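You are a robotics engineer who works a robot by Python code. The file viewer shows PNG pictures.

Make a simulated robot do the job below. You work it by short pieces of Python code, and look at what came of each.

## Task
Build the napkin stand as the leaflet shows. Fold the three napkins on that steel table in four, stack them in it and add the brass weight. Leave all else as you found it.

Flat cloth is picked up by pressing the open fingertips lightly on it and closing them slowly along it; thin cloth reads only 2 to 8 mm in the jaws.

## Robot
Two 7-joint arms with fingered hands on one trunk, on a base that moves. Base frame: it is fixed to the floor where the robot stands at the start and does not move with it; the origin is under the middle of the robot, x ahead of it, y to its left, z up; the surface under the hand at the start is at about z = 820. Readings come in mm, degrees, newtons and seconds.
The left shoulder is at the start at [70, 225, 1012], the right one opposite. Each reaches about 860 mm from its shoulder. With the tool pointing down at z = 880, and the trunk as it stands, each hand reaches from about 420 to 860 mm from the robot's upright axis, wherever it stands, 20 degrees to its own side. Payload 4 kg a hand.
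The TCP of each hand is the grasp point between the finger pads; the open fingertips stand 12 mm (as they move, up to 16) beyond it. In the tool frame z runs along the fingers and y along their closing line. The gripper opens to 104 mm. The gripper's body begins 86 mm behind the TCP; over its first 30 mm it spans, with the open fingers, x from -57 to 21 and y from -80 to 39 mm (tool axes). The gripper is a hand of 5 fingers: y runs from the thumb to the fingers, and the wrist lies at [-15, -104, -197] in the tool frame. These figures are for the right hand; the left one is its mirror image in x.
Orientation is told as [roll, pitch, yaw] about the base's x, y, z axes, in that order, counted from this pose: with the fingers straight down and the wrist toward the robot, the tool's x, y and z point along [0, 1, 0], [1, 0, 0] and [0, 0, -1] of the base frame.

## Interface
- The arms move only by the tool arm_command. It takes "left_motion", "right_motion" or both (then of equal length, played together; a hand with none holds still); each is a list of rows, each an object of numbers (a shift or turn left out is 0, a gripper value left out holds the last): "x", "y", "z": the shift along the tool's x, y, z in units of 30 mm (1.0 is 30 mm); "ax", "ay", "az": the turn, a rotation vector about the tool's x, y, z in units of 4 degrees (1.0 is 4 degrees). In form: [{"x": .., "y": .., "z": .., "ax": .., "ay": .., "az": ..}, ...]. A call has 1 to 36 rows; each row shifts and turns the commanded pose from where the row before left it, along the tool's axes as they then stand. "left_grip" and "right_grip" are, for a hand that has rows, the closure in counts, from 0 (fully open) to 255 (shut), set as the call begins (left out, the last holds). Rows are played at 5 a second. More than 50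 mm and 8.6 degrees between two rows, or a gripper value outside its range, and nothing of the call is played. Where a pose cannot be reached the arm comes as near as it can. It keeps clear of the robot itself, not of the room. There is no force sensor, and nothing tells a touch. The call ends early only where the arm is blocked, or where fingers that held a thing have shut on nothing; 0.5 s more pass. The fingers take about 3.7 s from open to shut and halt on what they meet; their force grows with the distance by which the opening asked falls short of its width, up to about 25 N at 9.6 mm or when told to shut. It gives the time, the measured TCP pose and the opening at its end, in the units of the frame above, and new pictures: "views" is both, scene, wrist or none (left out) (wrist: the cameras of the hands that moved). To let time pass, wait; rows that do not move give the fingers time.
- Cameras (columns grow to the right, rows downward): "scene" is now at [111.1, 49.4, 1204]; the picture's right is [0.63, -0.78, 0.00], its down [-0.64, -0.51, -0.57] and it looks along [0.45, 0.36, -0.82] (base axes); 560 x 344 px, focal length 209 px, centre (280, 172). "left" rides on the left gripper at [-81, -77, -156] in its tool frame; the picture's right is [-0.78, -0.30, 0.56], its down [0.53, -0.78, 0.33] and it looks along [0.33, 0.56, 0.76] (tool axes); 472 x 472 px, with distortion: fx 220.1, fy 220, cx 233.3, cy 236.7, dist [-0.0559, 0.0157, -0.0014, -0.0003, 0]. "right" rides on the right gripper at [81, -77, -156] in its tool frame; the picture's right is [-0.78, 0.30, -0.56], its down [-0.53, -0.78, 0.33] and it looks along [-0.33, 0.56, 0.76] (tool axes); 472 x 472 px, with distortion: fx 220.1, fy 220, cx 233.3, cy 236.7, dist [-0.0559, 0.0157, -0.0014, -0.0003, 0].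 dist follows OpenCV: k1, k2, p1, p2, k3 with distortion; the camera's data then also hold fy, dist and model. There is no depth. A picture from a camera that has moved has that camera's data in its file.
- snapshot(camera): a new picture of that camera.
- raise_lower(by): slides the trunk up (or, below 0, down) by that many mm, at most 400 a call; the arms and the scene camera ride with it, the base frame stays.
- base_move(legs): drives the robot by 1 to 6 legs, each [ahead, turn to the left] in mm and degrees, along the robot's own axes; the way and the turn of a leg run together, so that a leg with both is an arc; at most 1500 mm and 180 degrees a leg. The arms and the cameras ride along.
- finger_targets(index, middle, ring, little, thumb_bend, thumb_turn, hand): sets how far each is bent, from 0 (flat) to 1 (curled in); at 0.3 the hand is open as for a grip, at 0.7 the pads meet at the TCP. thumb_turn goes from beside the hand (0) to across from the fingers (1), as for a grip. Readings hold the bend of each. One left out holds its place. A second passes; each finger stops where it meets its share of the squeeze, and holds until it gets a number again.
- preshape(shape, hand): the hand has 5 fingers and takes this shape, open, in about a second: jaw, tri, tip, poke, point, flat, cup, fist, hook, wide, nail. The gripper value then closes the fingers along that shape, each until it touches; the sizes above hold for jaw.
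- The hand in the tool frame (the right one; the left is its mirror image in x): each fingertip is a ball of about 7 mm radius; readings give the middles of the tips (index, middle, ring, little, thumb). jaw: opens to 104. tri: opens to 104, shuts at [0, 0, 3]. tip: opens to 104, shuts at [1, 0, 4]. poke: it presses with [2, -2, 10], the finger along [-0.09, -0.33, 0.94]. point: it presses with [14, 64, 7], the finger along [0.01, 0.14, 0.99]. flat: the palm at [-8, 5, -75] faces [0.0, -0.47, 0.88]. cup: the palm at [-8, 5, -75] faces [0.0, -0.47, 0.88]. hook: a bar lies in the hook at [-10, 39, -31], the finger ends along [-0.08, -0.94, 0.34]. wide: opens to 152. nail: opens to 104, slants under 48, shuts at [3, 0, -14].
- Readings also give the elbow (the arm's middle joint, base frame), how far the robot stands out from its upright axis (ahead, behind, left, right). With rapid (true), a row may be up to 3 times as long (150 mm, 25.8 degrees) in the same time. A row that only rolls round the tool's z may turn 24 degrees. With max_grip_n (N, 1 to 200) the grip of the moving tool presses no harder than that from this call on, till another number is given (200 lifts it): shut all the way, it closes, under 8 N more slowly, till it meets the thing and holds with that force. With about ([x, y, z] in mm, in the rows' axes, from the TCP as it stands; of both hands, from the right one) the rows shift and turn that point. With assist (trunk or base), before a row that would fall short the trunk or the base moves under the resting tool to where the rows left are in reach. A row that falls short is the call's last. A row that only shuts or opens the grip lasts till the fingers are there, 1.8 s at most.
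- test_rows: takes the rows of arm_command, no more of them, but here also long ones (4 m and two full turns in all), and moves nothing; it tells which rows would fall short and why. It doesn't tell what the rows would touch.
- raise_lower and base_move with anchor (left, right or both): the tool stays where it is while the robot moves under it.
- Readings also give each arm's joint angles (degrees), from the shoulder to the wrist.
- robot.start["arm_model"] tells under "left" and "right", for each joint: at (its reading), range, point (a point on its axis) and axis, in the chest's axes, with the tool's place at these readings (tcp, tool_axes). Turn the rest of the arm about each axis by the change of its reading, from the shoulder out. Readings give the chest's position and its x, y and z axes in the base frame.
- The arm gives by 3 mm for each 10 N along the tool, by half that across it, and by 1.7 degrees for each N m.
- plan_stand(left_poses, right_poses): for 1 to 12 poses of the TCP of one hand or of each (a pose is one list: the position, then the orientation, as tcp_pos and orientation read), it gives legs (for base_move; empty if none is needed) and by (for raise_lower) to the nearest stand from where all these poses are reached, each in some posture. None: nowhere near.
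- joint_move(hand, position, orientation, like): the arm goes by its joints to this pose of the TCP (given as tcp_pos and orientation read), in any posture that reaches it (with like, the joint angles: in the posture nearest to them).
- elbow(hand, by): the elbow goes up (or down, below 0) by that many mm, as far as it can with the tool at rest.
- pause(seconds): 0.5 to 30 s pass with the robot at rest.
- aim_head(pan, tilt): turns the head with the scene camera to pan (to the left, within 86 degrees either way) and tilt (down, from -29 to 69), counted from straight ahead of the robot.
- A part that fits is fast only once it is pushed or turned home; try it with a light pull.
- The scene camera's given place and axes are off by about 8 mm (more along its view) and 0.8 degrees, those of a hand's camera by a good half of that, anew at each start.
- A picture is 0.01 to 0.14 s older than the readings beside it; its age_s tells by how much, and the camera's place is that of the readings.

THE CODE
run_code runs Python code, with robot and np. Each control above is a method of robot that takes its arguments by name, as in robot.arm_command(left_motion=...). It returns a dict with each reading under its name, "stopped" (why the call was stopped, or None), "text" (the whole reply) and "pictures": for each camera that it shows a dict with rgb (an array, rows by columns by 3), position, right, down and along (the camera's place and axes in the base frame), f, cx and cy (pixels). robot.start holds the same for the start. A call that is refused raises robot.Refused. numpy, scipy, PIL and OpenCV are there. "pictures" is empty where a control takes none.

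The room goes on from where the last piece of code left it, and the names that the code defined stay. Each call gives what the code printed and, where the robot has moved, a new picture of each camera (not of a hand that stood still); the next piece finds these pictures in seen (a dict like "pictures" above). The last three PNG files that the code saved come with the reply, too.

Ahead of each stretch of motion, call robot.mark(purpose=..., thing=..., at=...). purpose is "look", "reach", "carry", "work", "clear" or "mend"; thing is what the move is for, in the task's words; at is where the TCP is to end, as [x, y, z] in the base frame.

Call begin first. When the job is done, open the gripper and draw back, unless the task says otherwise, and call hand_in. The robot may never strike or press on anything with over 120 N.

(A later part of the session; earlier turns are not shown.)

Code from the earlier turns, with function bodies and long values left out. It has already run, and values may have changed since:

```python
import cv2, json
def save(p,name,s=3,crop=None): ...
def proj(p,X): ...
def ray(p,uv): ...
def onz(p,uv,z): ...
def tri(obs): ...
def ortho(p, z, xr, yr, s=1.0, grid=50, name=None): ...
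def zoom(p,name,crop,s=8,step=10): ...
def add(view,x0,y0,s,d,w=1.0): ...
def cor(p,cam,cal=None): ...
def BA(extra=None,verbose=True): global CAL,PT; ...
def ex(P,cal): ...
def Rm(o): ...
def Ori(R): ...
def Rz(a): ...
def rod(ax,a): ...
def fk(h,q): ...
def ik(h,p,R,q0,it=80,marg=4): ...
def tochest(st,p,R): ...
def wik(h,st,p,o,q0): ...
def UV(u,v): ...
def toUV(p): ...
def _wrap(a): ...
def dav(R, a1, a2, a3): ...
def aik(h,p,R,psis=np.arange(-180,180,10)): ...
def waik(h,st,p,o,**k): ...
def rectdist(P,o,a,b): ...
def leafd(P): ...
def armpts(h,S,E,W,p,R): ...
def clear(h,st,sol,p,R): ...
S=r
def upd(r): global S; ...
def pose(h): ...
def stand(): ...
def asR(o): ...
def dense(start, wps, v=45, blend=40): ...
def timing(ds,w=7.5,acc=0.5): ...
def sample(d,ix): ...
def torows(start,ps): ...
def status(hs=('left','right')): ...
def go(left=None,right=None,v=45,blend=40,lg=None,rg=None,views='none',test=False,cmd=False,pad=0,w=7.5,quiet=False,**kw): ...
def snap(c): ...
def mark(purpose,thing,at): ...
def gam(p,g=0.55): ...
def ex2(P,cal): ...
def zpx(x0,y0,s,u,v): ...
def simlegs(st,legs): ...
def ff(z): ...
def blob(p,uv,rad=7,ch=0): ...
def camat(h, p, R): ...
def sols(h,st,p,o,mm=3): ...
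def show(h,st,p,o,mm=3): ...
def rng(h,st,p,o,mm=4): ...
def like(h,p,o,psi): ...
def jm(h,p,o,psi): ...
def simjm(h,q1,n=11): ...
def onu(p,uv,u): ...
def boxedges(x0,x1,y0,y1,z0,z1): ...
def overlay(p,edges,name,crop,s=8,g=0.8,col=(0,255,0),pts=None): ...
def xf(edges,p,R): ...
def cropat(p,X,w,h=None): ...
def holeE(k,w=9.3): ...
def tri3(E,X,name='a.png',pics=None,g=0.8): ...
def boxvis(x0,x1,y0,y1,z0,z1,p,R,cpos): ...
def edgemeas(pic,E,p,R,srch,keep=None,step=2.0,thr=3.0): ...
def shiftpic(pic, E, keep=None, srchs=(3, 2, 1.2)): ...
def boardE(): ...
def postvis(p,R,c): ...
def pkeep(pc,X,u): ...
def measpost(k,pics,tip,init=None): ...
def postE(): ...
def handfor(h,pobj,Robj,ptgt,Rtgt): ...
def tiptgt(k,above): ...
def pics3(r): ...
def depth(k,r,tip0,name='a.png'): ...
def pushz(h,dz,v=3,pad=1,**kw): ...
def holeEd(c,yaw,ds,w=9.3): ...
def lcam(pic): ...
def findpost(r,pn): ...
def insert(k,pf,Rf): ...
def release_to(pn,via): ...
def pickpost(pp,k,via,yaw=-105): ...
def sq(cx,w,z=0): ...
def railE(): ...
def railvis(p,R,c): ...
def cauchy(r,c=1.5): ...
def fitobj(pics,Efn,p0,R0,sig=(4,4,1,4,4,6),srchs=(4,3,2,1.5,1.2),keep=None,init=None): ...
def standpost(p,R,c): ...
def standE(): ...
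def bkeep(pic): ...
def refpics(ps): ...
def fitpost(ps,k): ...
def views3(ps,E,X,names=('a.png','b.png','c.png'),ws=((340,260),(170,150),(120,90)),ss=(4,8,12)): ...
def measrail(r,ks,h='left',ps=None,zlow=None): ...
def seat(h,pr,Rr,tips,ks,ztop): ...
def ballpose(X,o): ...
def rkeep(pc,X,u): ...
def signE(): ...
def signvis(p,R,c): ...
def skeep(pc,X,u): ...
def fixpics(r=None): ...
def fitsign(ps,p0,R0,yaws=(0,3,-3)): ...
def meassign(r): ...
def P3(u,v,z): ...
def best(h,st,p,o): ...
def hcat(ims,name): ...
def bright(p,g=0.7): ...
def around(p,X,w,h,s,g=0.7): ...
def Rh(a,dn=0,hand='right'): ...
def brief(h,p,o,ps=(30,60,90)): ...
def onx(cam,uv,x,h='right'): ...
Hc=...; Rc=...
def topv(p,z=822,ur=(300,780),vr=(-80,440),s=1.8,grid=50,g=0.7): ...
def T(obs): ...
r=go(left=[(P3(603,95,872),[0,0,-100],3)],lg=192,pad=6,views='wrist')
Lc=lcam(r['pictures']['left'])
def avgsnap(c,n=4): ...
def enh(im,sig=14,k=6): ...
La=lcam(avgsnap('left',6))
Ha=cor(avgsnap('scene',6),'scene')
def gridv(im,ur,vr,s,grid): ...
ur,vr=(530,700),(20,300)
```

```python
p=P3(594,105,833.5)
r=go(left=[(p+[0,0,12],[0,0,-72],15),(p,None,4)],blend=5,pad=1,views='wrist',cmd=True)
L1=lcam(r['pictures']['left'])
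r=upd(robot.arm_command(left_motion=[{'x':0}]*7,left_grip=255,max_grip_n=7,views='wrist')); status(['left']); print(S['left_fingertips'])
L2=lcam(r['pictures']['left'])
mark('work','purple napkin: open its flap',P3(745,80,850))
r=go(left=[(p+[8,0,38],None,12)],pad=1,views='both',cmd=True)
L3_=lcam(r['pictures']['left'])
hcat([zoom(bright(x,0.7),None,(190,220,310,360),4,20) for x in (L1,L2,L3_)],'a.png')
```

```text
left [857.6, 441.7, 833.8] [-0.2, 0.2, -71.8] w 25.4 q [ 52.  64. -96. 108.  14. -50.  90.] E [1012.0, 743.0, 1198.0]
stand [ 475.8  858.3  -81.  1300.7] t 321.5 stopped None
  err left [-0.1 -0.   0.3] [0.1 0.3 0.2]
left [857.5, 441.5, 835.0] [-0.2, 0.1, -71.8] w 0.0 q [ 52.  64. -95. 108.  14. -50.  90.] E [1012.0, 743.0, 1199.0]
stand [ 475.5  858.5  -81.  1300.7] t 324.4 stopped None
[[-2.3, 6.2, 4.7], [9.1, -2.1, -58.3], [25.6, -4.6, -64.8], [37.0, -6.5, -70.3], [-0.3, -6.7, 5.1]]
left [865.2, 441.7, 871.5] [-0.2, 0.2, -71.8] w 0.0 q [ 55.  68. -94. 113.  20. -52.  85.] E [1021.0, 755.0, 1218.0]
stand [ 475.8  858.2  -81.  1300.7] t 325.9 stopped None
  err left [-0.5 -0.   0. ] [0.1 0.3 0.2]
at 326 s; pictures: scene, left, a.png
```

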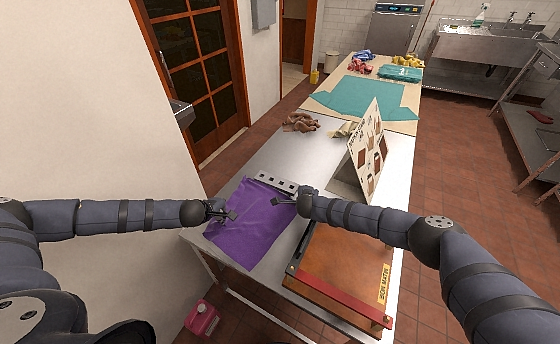

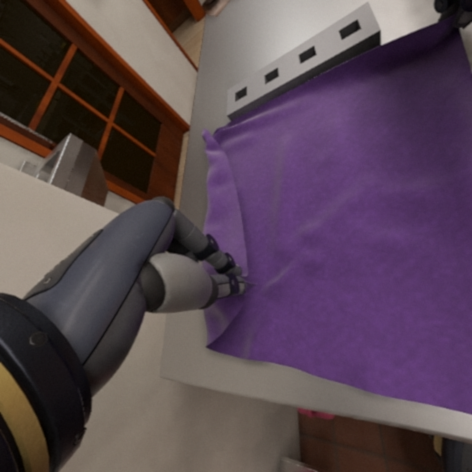

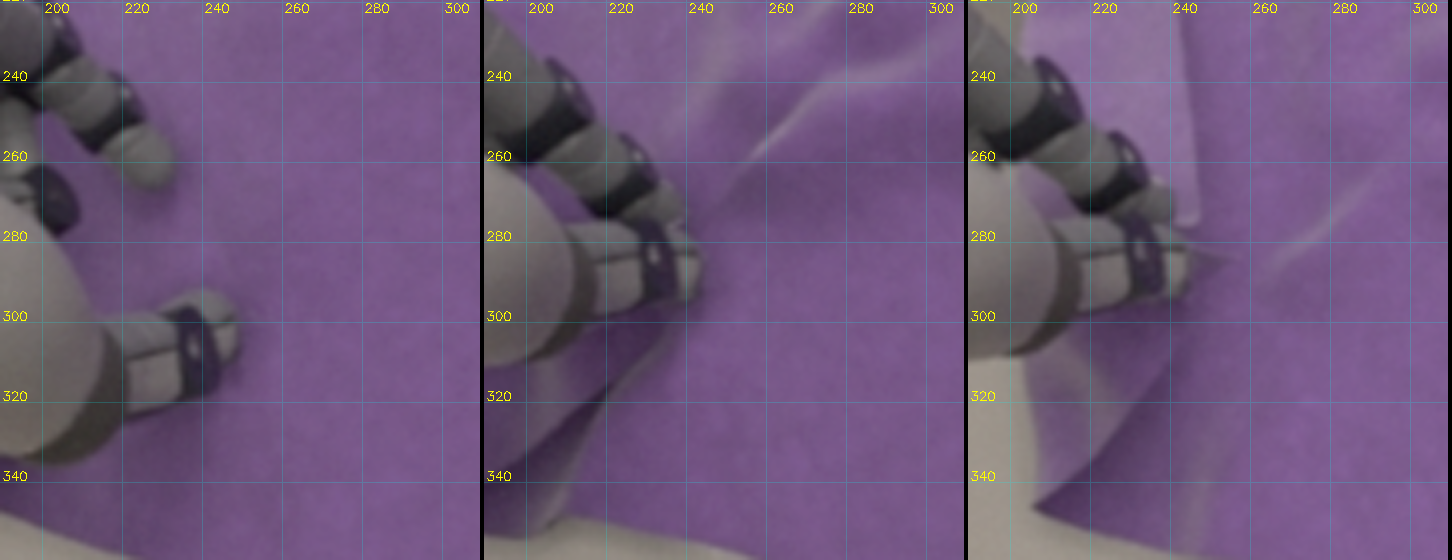

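```python
r=go(left=[(P3(640,100,893),[0,0,-80]),(P3(700,95,885),[0,0,-90]),(P3(744,92,842),[0,0,-97])],v=18,blend=25,pad=1,views='both',cmd=True)
pics=fixpics(); Lc,Rc,Hc=pics
hcat([topv(Hc,s=1.5),topv(Lc,s=1.5)],'a.png')
zoom(bright(Lc,0.7),'b.png',(180,210,320,360),6,20)
```

```text
left [1007.9, 442.7, 842.0] [0.2, -0.2, -96.7] w 0.0 q [  68.   73. -112.   84.   95.  -10.  -10.] E [1031.0, 771.0, 1252.0]
stand [ 475.7  858.4  -81.  1301.7] t 328.7 stopped None
  err left [-0.3  0.1  0. ] [-0.2 -0.2  0.3]
at 329 s; pictures: scene, left, a.png, b.png
```

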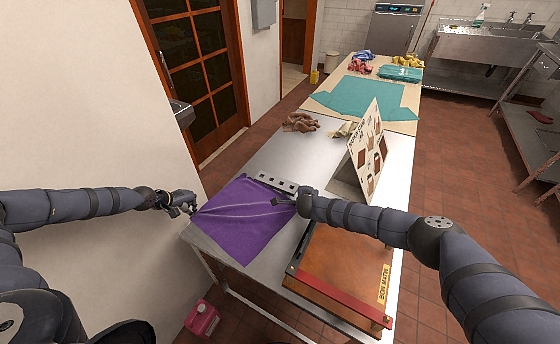

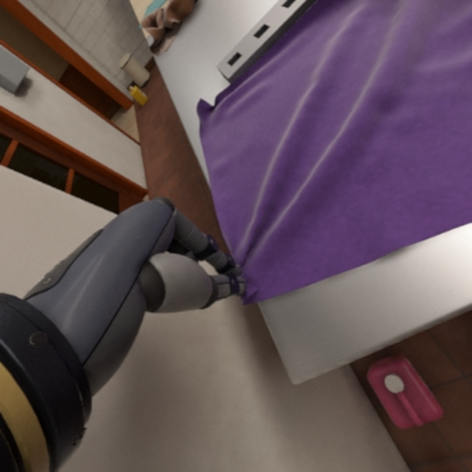

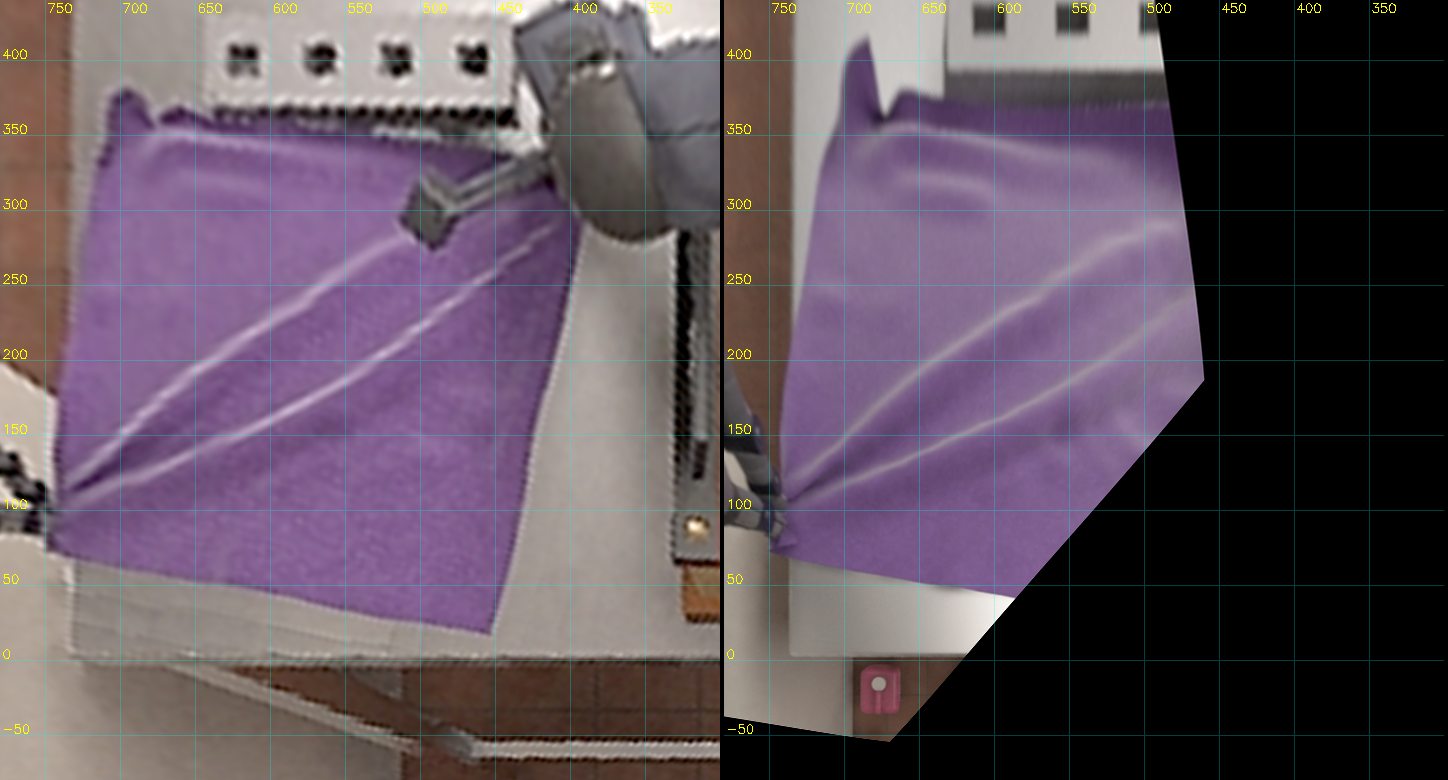

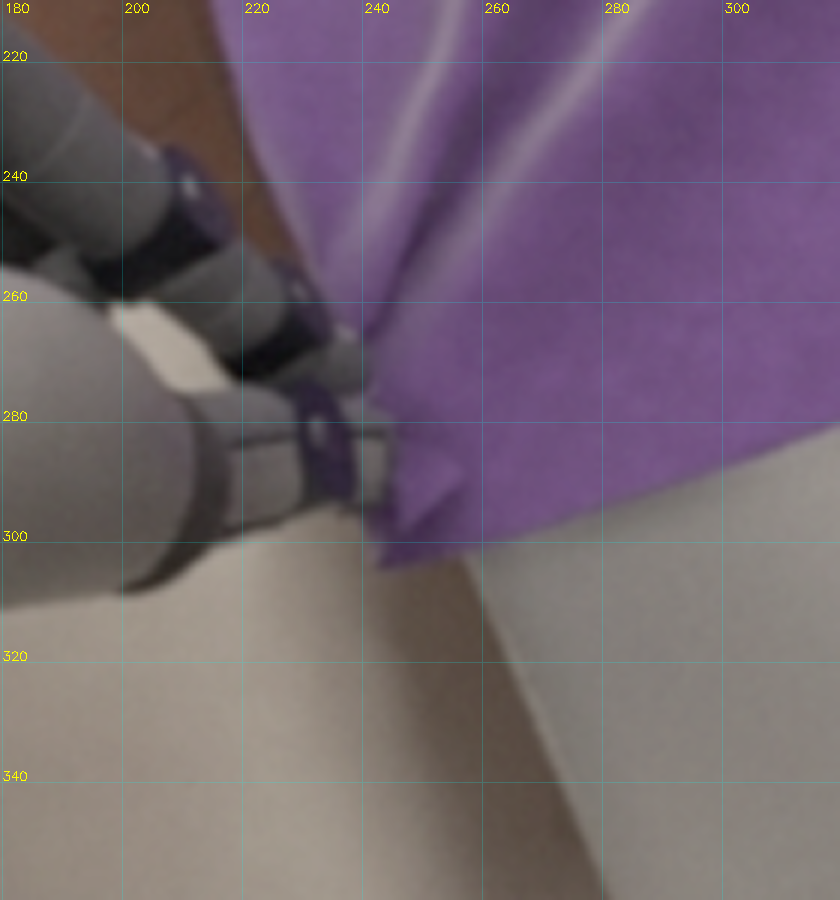

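```python
mark('clear','purple napkin',P3(740,100,880))
r=upd(robot.arm_command(left_motion=[{'x':0}]*5,left_grip=185,max_grip_n=200,views='wrist'))
L1=lcam(r['pictures']['left'])
mark('reach','purple napkin: far left corner',P3(695,365,835))
r=go(left=[(P3(745,105,885),None),(P3(715,270,890),[0,-12,-98])],v=35,blend=30,pad=1,views='both',cmd=True)
pics=fixpics(); Lc,Rc,Hc=pics
hcat([topv(Hc,s=1.5),zoom(bright(L1,0.7),None,(180,210,320,360),5,20)],'a.png')
X=P3(695,375,830)
hcat([around(Lc,X,100,100,8),around(Rc,X,80,80,7)],'b.png')
```

```text
left [965.2, 267.9, 889.9] [-0.1, -11.9, -97.8] w 30.0 q [ 67.  54. -98.  65. 108. -12. -22.] E [992.0, 677.0, 1215.0]
stand [ 475.9  858.6  -81.  1299. ] t 332.5 stopped None
  err left [ 0.2  0.4 -0.1] [0.1 0.1 0.2]
at 332 s; pictures: scene, left, a.png, b.png
```

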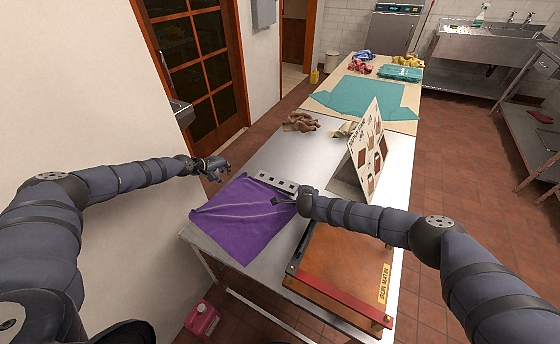

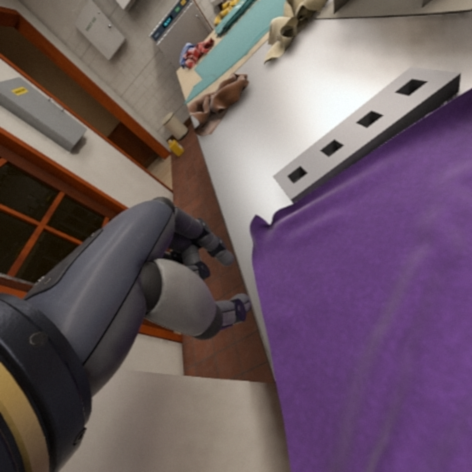

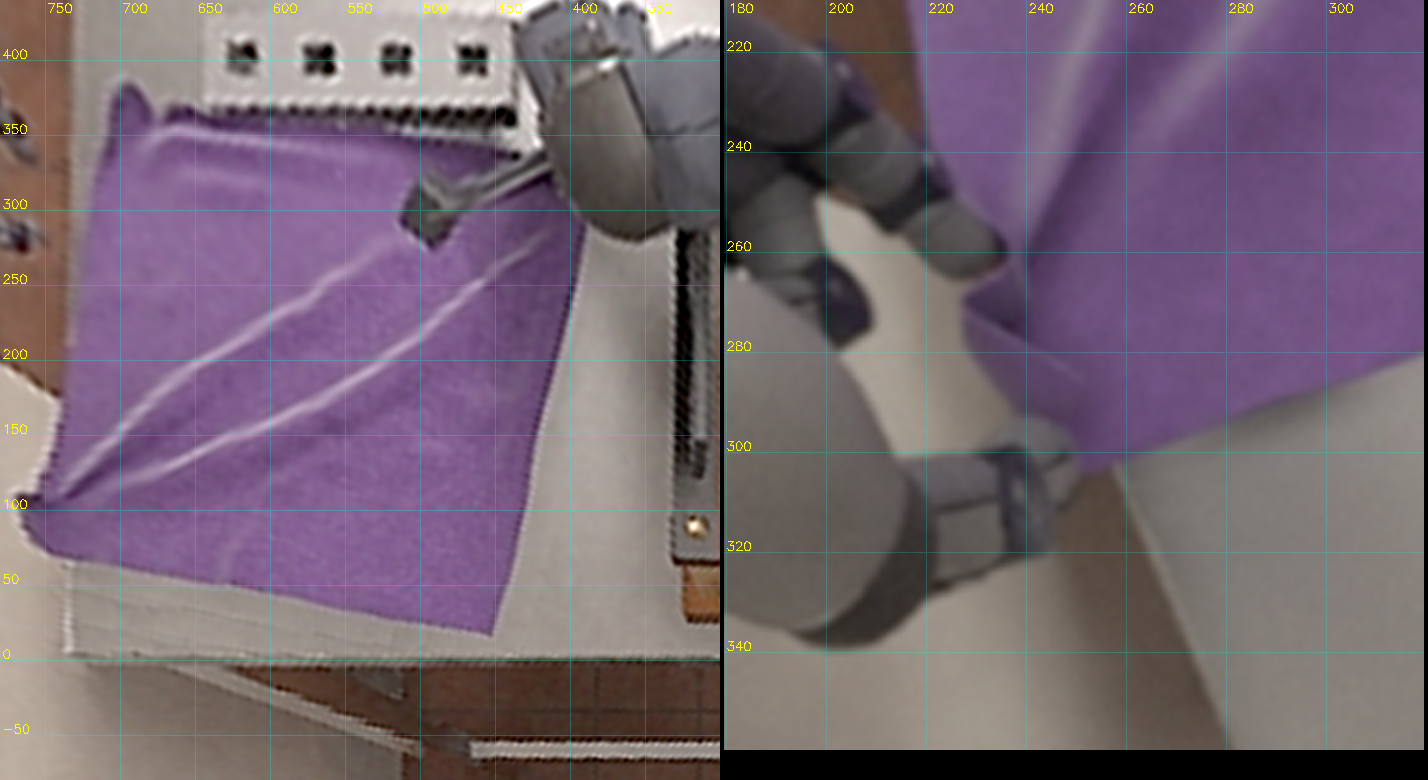

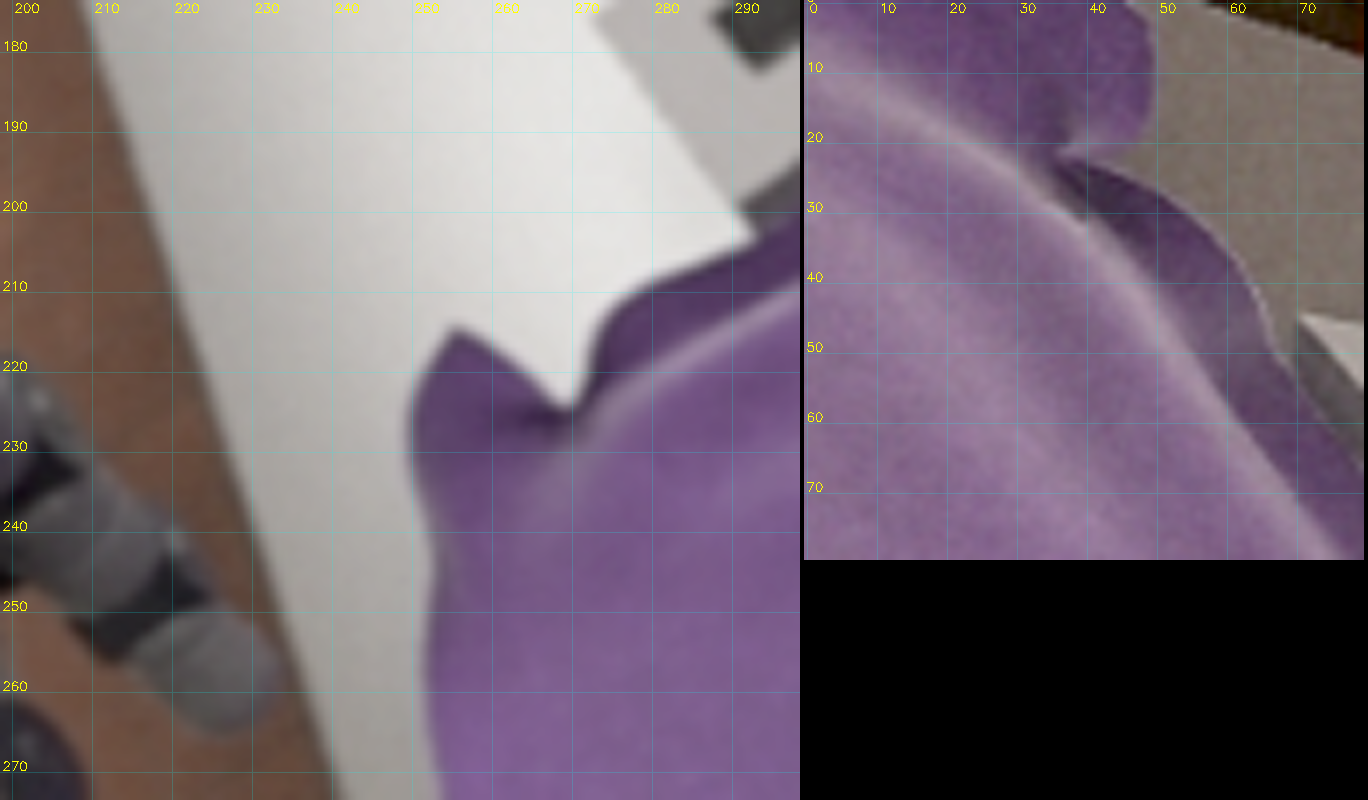

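```python
zoom(bright(Hc,0.7),'a.png',(230,163,265,193),25,5)
T([(Lc,(255.5,214.5)),(Rc,(46,1))]); T([(Lc,(269,225)),(Rc,(35,22))]); T([(Lc,(255.5,214.5)),(Hc,(245,172))])
for z in (830,835,840,845):
    X=np.ravel(onz(Lc,(255.5,214.5),z)); print(z,toUV(X[:2]).round(),proj(Rc,X).round(1),proj(Hc,X).round(1))
for o in ([0,-10,-95],[0,-20,-95],[0,-30,-95]): print(o,best('left',stand(),P3(697,365,836),o))
```

```text
u,v,z [679.1 368.5] 843.5 [[-0.12, -0.18], [-0.24, 0.17]]
u,v,z [673.5 355.7] 827.0 [[-0.2, -0.31], [-0.43, 0.27]]
u,v,z [677.1 358.7] 851.4 [[0.18, 0.09], [-0.01, -0.05]]
830 [682. 384.] [[59.7 19.7]] [[247.7 171.5]]
835 [681. 378.] [[54.8 13.3]] [[247.  171.6]]
840 [680. 372.] [[49.3  6.3]] [[246.4 171.7]]
845 [679. 366.] [[43.4 -1.4]] [[245.8 171.8]]
[0, -10, -95] d=643 NONE
[0, -20, -95] d=634 -20:77 0:77 20:77 40:77 60:77 80:77 120:77 140:77
[0, -30, -95] d=634 -20:77 0:77 20:77 40:77 60:77 110:77 130:77 150:77
at 332 s; pictures: a.png
```

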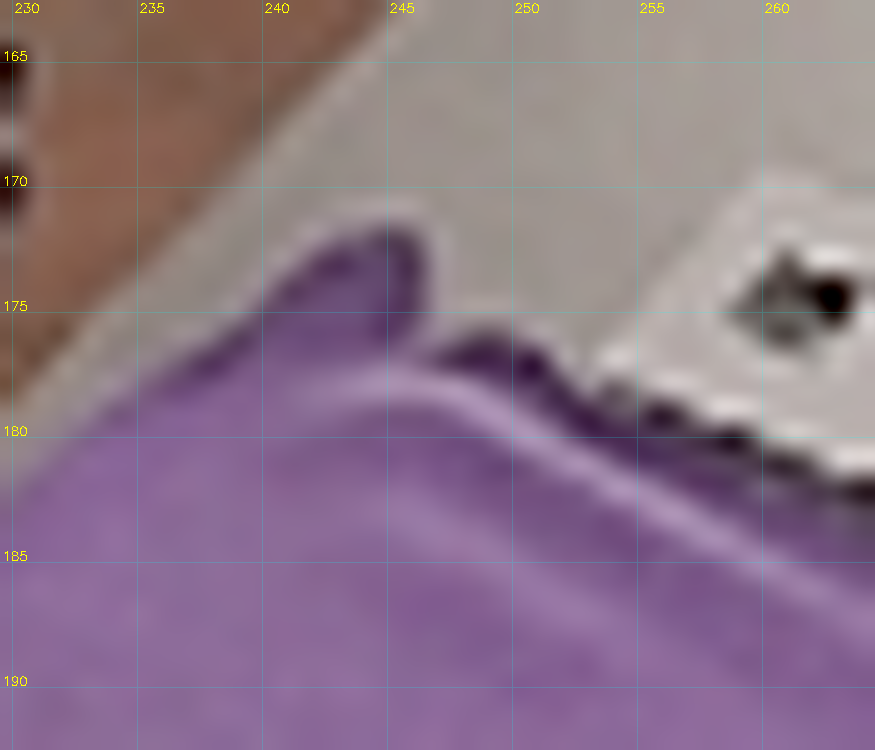

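```python
p=P3(683,363,839)
r=go(left=[(P3(688,345,872),[0,-14,-95]),(P3(683,361,860),[0,-14,-95],12),(p,[0,-14,-95],7)],v=25,blend=8,lg=208,pad=1,views='both',cmd=True)
if r:
    pics=fixpics(); Lc,Rc,Hc=pics; print(S['left_fingertips'])
    X=P3(683,365,836)
    hcat([around(Lc,X,80,90,9),around(Rc,X,80,80,7)],'b.png')
```

```text
left [925.9, 177.6, 838.1] [0.1, -13.8, -94.9] w 18.1 q [ 58.  29. -76.  29. 116. -18. -46.] E [889.0, 595.0, 1143.0]
stand [ 475.7  858.2  -81.  1299. ] t 334.8 stopped None
  err left [ 0.2  0.2 -0.9] [ 0.2 -0.1  0.1]
[[0.0, 15.7, 3.9], [9.1, -4.1, -46.3], [26.5, -6.6, -54.5], [36.4, -8.7, -60.7], [0.4, -18.0, 2.3]]
at 335 s; pictures: scene, left, b.png
```

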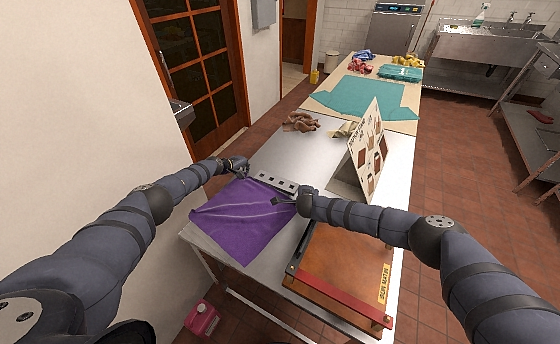

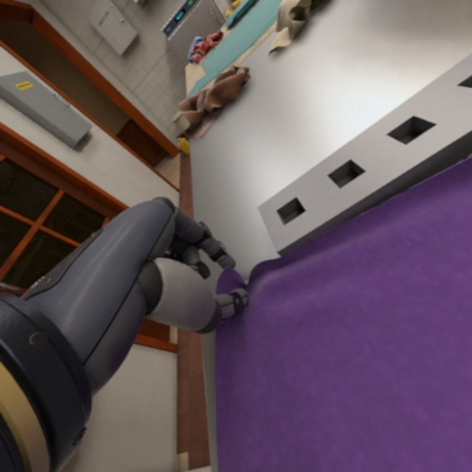

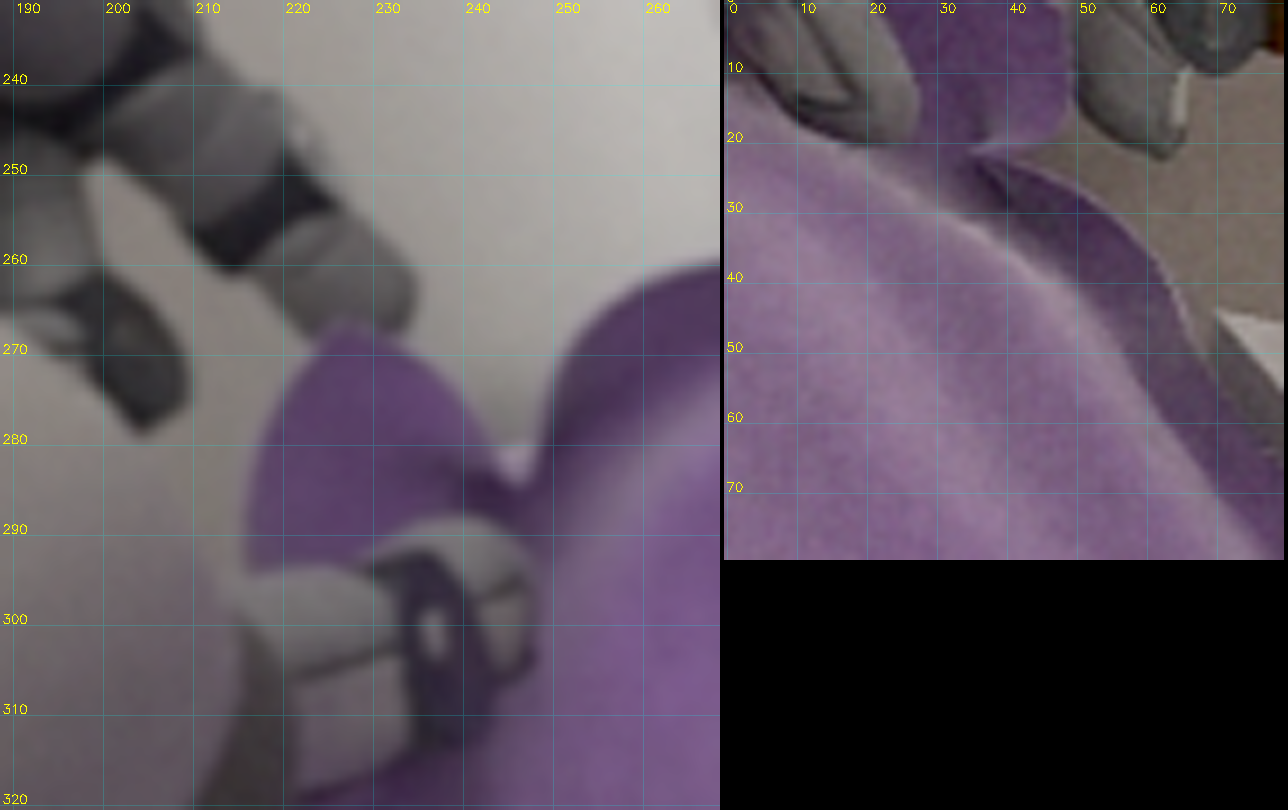

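```python
r=upd(robot.arm_command(left_motion=[{'x':0}]*6,left_grip=255,max_grip_n=7.5))
mark('work','purple napkin: hang it square',P3(690,10,1170))
LW=[(P3(685,345,885),[0,-14,-97],15),(P3(689,200,1040),[0,-10,-105]),(P3(690,5,1175),[-5,-5,-110])]
RW=[(P3(385,320,885),[0,-10,-75],15),(P3(385,200,1040),[5,-6,-68]),(P3(385,5,1175),[10,-3,-58])]
r=go(left=LW,right=RW,v=35,blend=60,pad=3,views='both',cmd=True)
pics=fixpics(); Lc,Rc,Hc=pics
print(toUV(np.array(S['left_elbow'][:2])))
save(bright(Hc,0.7),'a.png',4,crop=(90,100,330,330))
```

```text
left [961.2, 533.4, 1175.6] [-5.1, -4.9, -109.8] w 0.0 q [110. 105. -94. 115. 109. -68. -18.] E [1020.0, 934.0, 1275.0]
right [658.5, 558.3, 1174.9] [9.8, -2.7, -58.0] w 0.0 q [ 96.   3. -81. 126.  60. -93. 102.] E [319.0, 430.0, 1334.0]
stand [ 475.9  858.6  -81.  1298.2] t 342.0 stopped None
  err left [-0.2 -0.3  0.6] [0.1 0.1 0.2]
  err right [ 1.1  0.2 -0.1] [ 0.1  0.3 -0. ]
[ 716.33 -398.73]
at 344 s; pictures: scene, right, left, a.png
```

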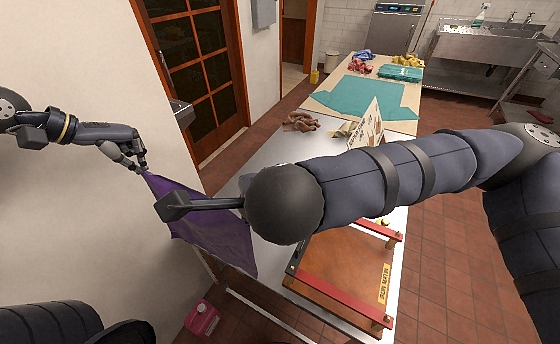

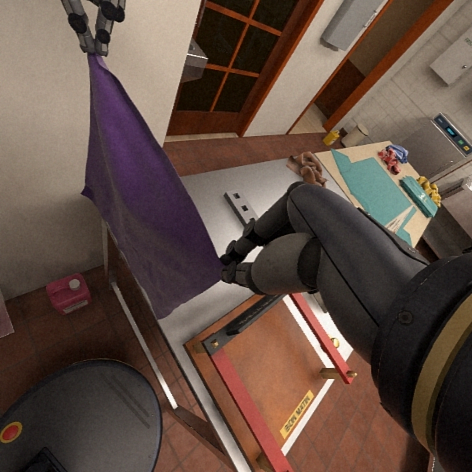

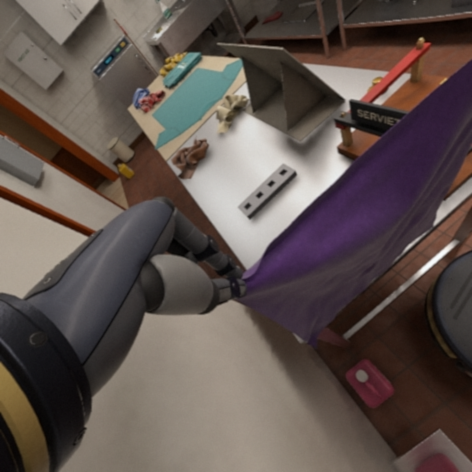

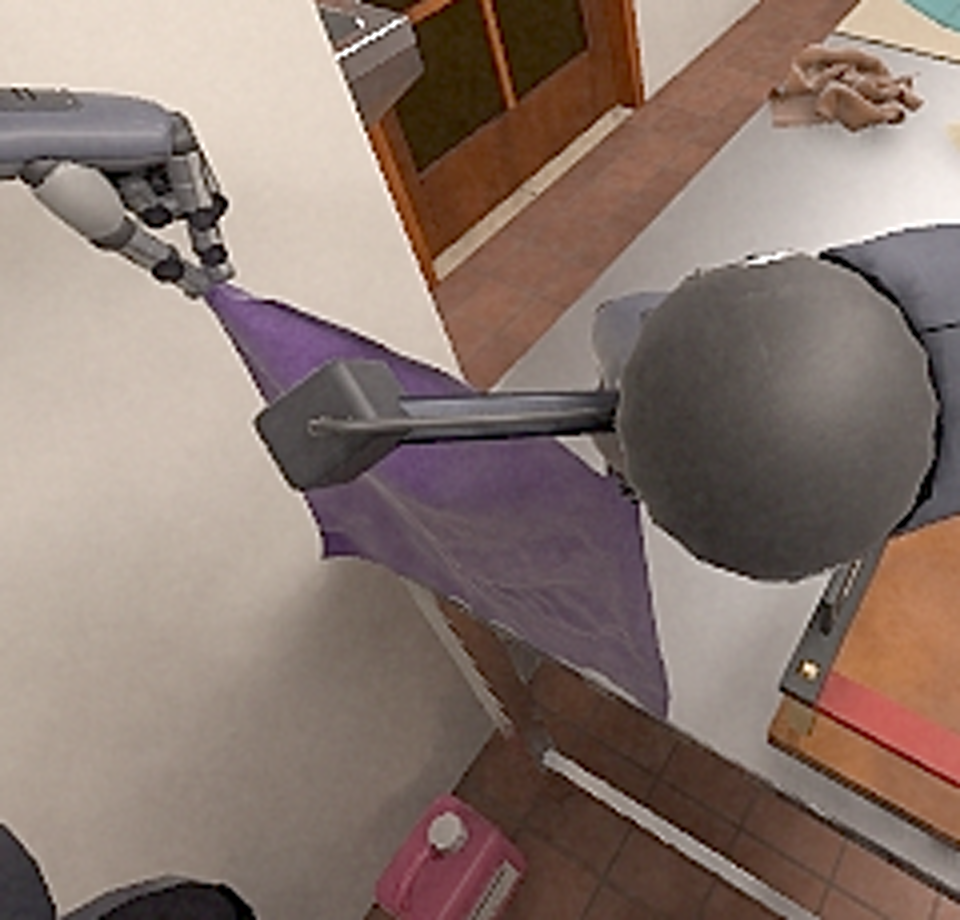

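```python
hcat([zoom(bright(Rc,0.6),None,(70,40,240,330),3,20),zoom(bright(Hc,0.6),None,(135,165,270,290),6,10)],'a.png')
T([(Rc,(158,319)),(Hc,(256.5,279))]); T([(Rc,(81,193)),(Hc,(171,239))])
```

```text
u,v,z [393.8   1.2] 840.1 [[-0.2, 0.08], [0.09, -0.12]]
u,v,z [755.3 -18. ] 803.0 [[0.28, 0.54], [-0.34, -0.2]]
at 344 s; pictures: a.png
```

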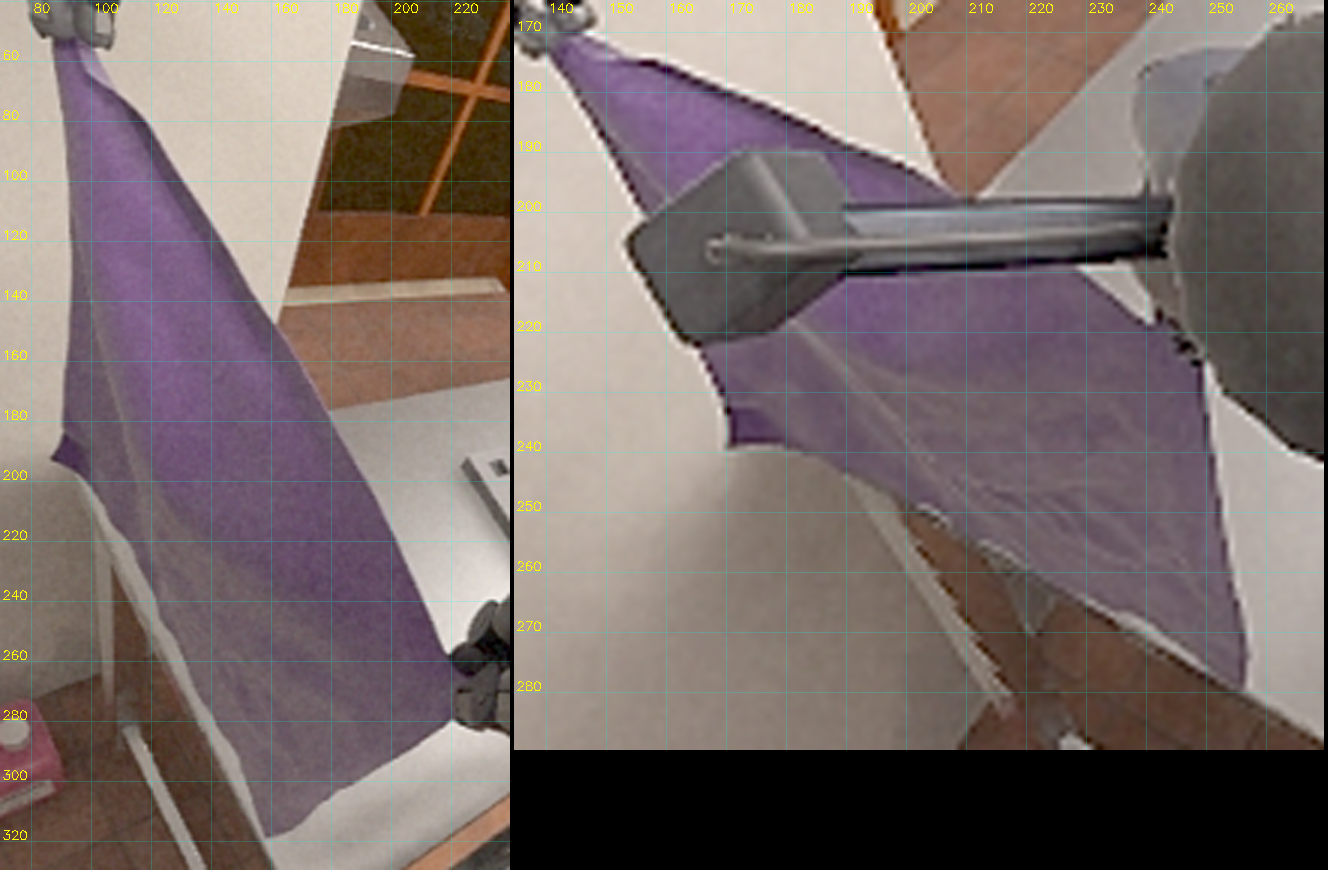

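```python
mark('work','purple napkin: first fold',P3(702,25,842))
LW=[(P3(700,55,1140),[-3,-3,-108]),(P3(702,165,1040),[0,-5,-104]),(P3(702,278,940),[0,-10,-100])]
RW=[(P3(383,55,1140),[8,-3,-60]),(P3(383,165,1040),[5,-5,-66]),(P3(383,278,940),[2,-8,-72])]
r=go(left=LW,right=RW,v=28,blend=50,pad=1,views='both',cmd=True)
pics=fixpics(); Lc,Rc,Hc=pics
print(toUV(np.array(S['left_elbow'][:2])))
hcat([topv(Hc,821,(340,760),(-40,300),2.5,20)],'a.png')
```

```text
left [951.6, 260.4, 939.3] [-0.1, -9.9, -99.8] w 0.0 q [  79.   56. -107.   70.  103.  -17.  -13.] E [998.0, 671.0, 1254.0]
right [633.9, 286.6, 939.6] [1.6, -8.1, -71.7] w 0.0 q [  76.   10. -104.   85.   29.  -62.   89.] E [279.0, 435.0, 1215.0]
stand [ 475.7  858.5  -81.  1300.1] t 348.8 stopped None
  err left [ 0.2 -0.2 -0.7] [0.1 0.1 0.2]
  err right [ 0.4  0.4 -0.4] [-0.2  0.3  0.2]
[ 715.49 -134.82]
at 349 s; pictures: scene, right, left, a.png
```

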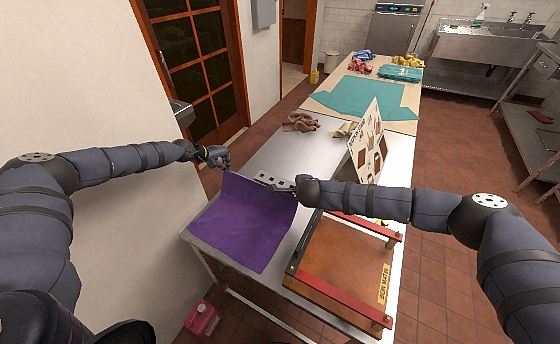

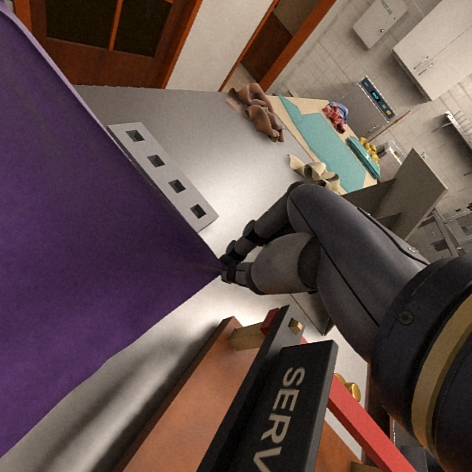

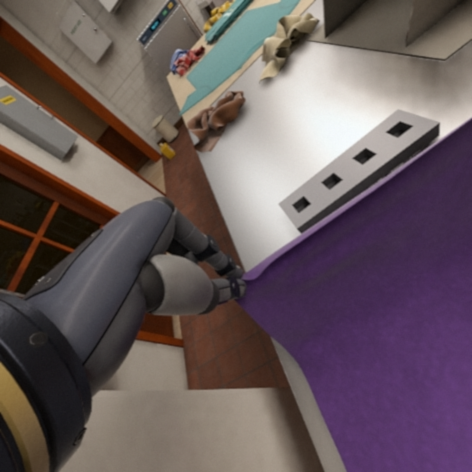

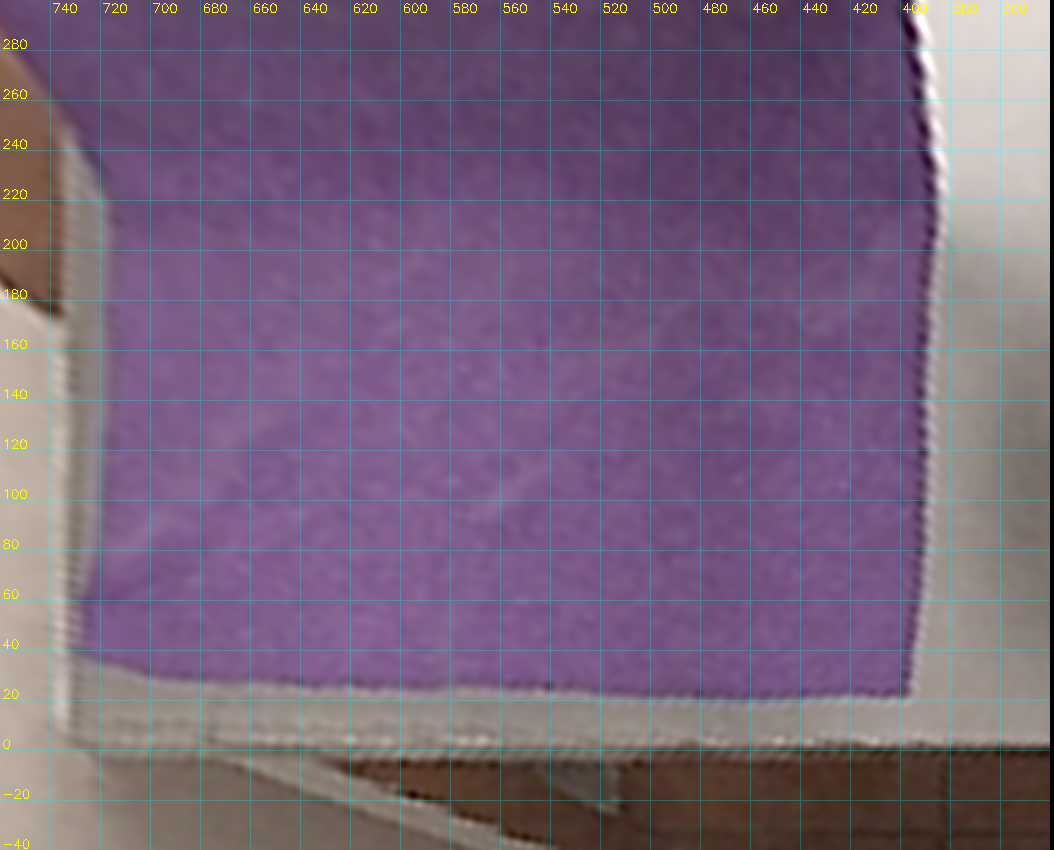

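```python
LW=[(P3(710,205,982),[0,-10,-100]),(P3(717,110,945),[0,-15,-102]),(P3(720,52,880),[0,-22,-104],18),(P3(721,38,848),[0,-24,-105],10)]
RW=[(P3(391,198,982),[2,-8,-70]),(P3(398,102,945),[2,-14,-68]),(P3(401,44,880),[2,-21,-68],18),(P3(402,29,848),[2,-24,-68],10)]
r=go(left=LW,right=RW,v=26,blend=45,pad=1,views='both',cmd=True)
if r:
    pics=fixpics(); Lc,Rc,Hc=pics
    print(toUV(np.array(S['left_elbow'][:2])))
    hcat([topv(Hc,823,(340,760),(-40,260),2.5,20)],'a.png')
    hcat([topv(Lc,823,(620,760),(-20,120),5,20),topv(Rc,823,(360,500),(-20,120),5,20)],'b.png')
```

```text
left [989.5, 498.8, 848.1] [-0.1, -23.6, -104.7] w 0.0 q [-27.  61.  -2.  88. 144. -22. -95.] E [984.0, 924.0, 1145.0]
right [671.7, 532.7, 847.9] [1.6, -23.8, -67.7] w 0.0 q [  43.   -1. -113.   97.  -20.  -92.  104.] E [320.9, 540.0, 1055.0]
stand [ 475.9  858.3  -81.  1299.6] t 353.3 stopped None
  err left [-0.1  0.5  0.1] [ 0.4 -0.   0.3]
  err right [-0.7 -0.2 -0.1] [0.  0.4 0.1]
[ 681.25 -385.88]
at 353 s; pictures: scene, right, left, a.png, b.png
```

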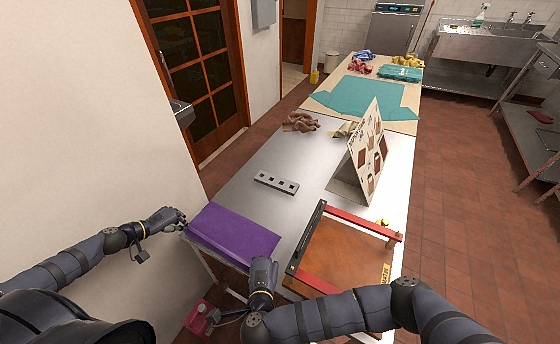

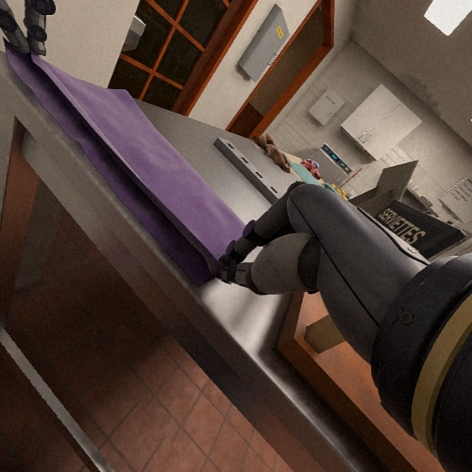

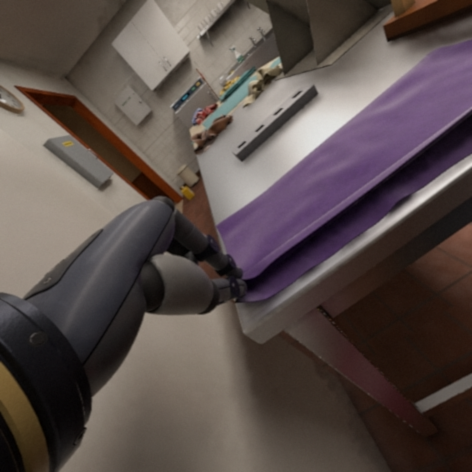

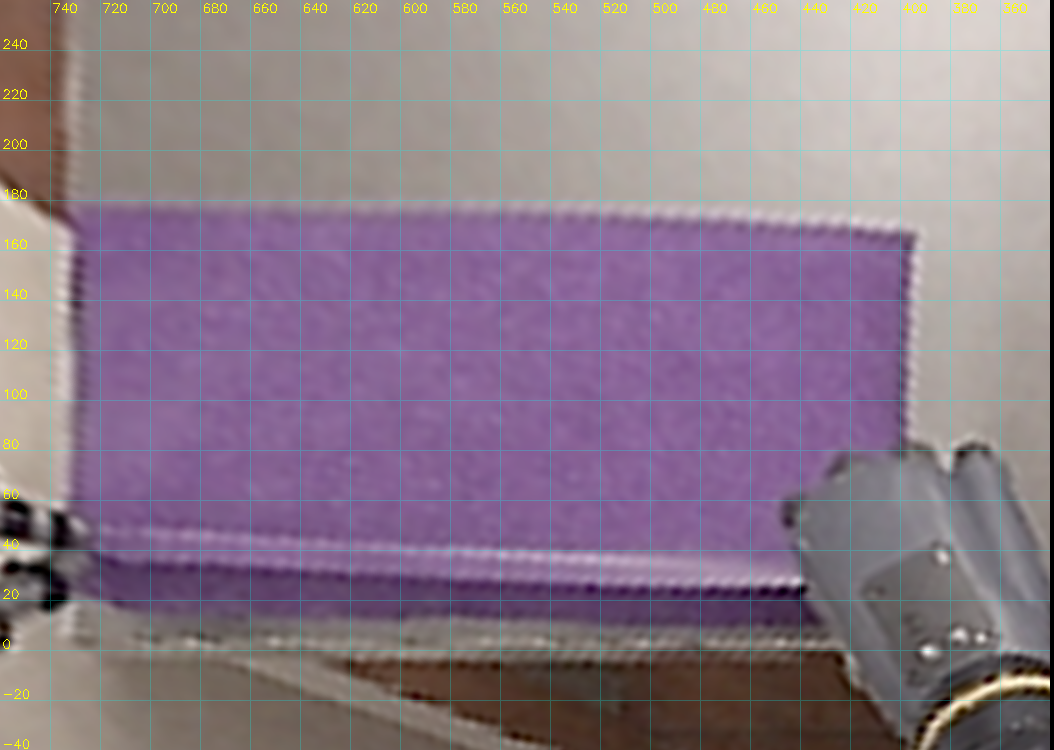

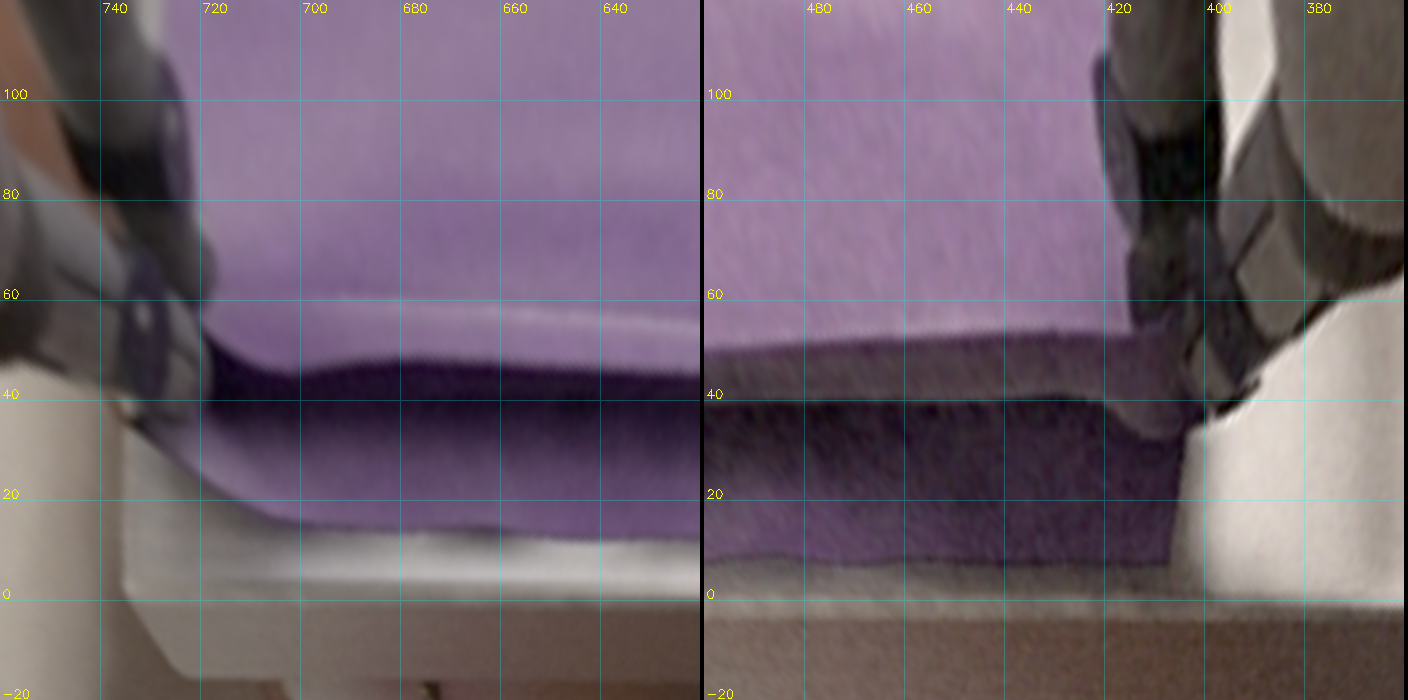

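```python
r=go(left=[(P3(728,23,840),None,6)],right=[(P3(410,13,840),None,6)],pad=1,cmd=True,quiet=True)
mark('clear','purple napkin',P3(410,-10,880))
r=upd(robot.arm_command(left_motion=[{'x':0}]*3,right_motion=[{'x':0}]*3,left_grip=222,right_grip=222,max_grip_n=200)); print(S['left_gripper_width'],S['right_gripper_width'])
r=go(left=[(P3(728,8,858),None,8),(P3(715,15,905),[0,-12,-115])],right=[(P3(410,-2,858),None,8),(P3(425,10,905),[2,-12,-58])],v=25,blend=10,pad=1,views='both',cmd=True)
pics=fixpics(); Lc,Rc,Hc=pics
hcat([topv(Hc,823,(340,780),(-40,260),2.5,20)],'a.png')
hcat([topv(Lc,823,(600,760),(-20,190),4,20),topv(Rc,823,(380,560),(-20,190),4,20)],'b.png')
```

```text
14.0 12.4
left [985.3, 521.9, 905.1] [-0.2, -12.1, -114.6] w 14.0 q [-46.  78.  12.  97. 136. -24. -77.] E [1024.0, 905.0, 1244.0]
right [697.4, 551.0, 904.4] [1.9, -12.0, -57.9] w 12.4 q [ 40.   0. -96. 106.  -8. -88.  80.] E [315.0, 548.0, 1047.0]
stand [ 476.1  858.6  -81.  1300.6] t 358.1 stopped None
  err left [-0.2  0.2  0.1] [-0.   0.2  0.4]
  err right [ 0.6  1.1 -0.6] [-0.1  0.1  0.1]
at 358 s; pictures: scene, right, left, a.png, b.png
```

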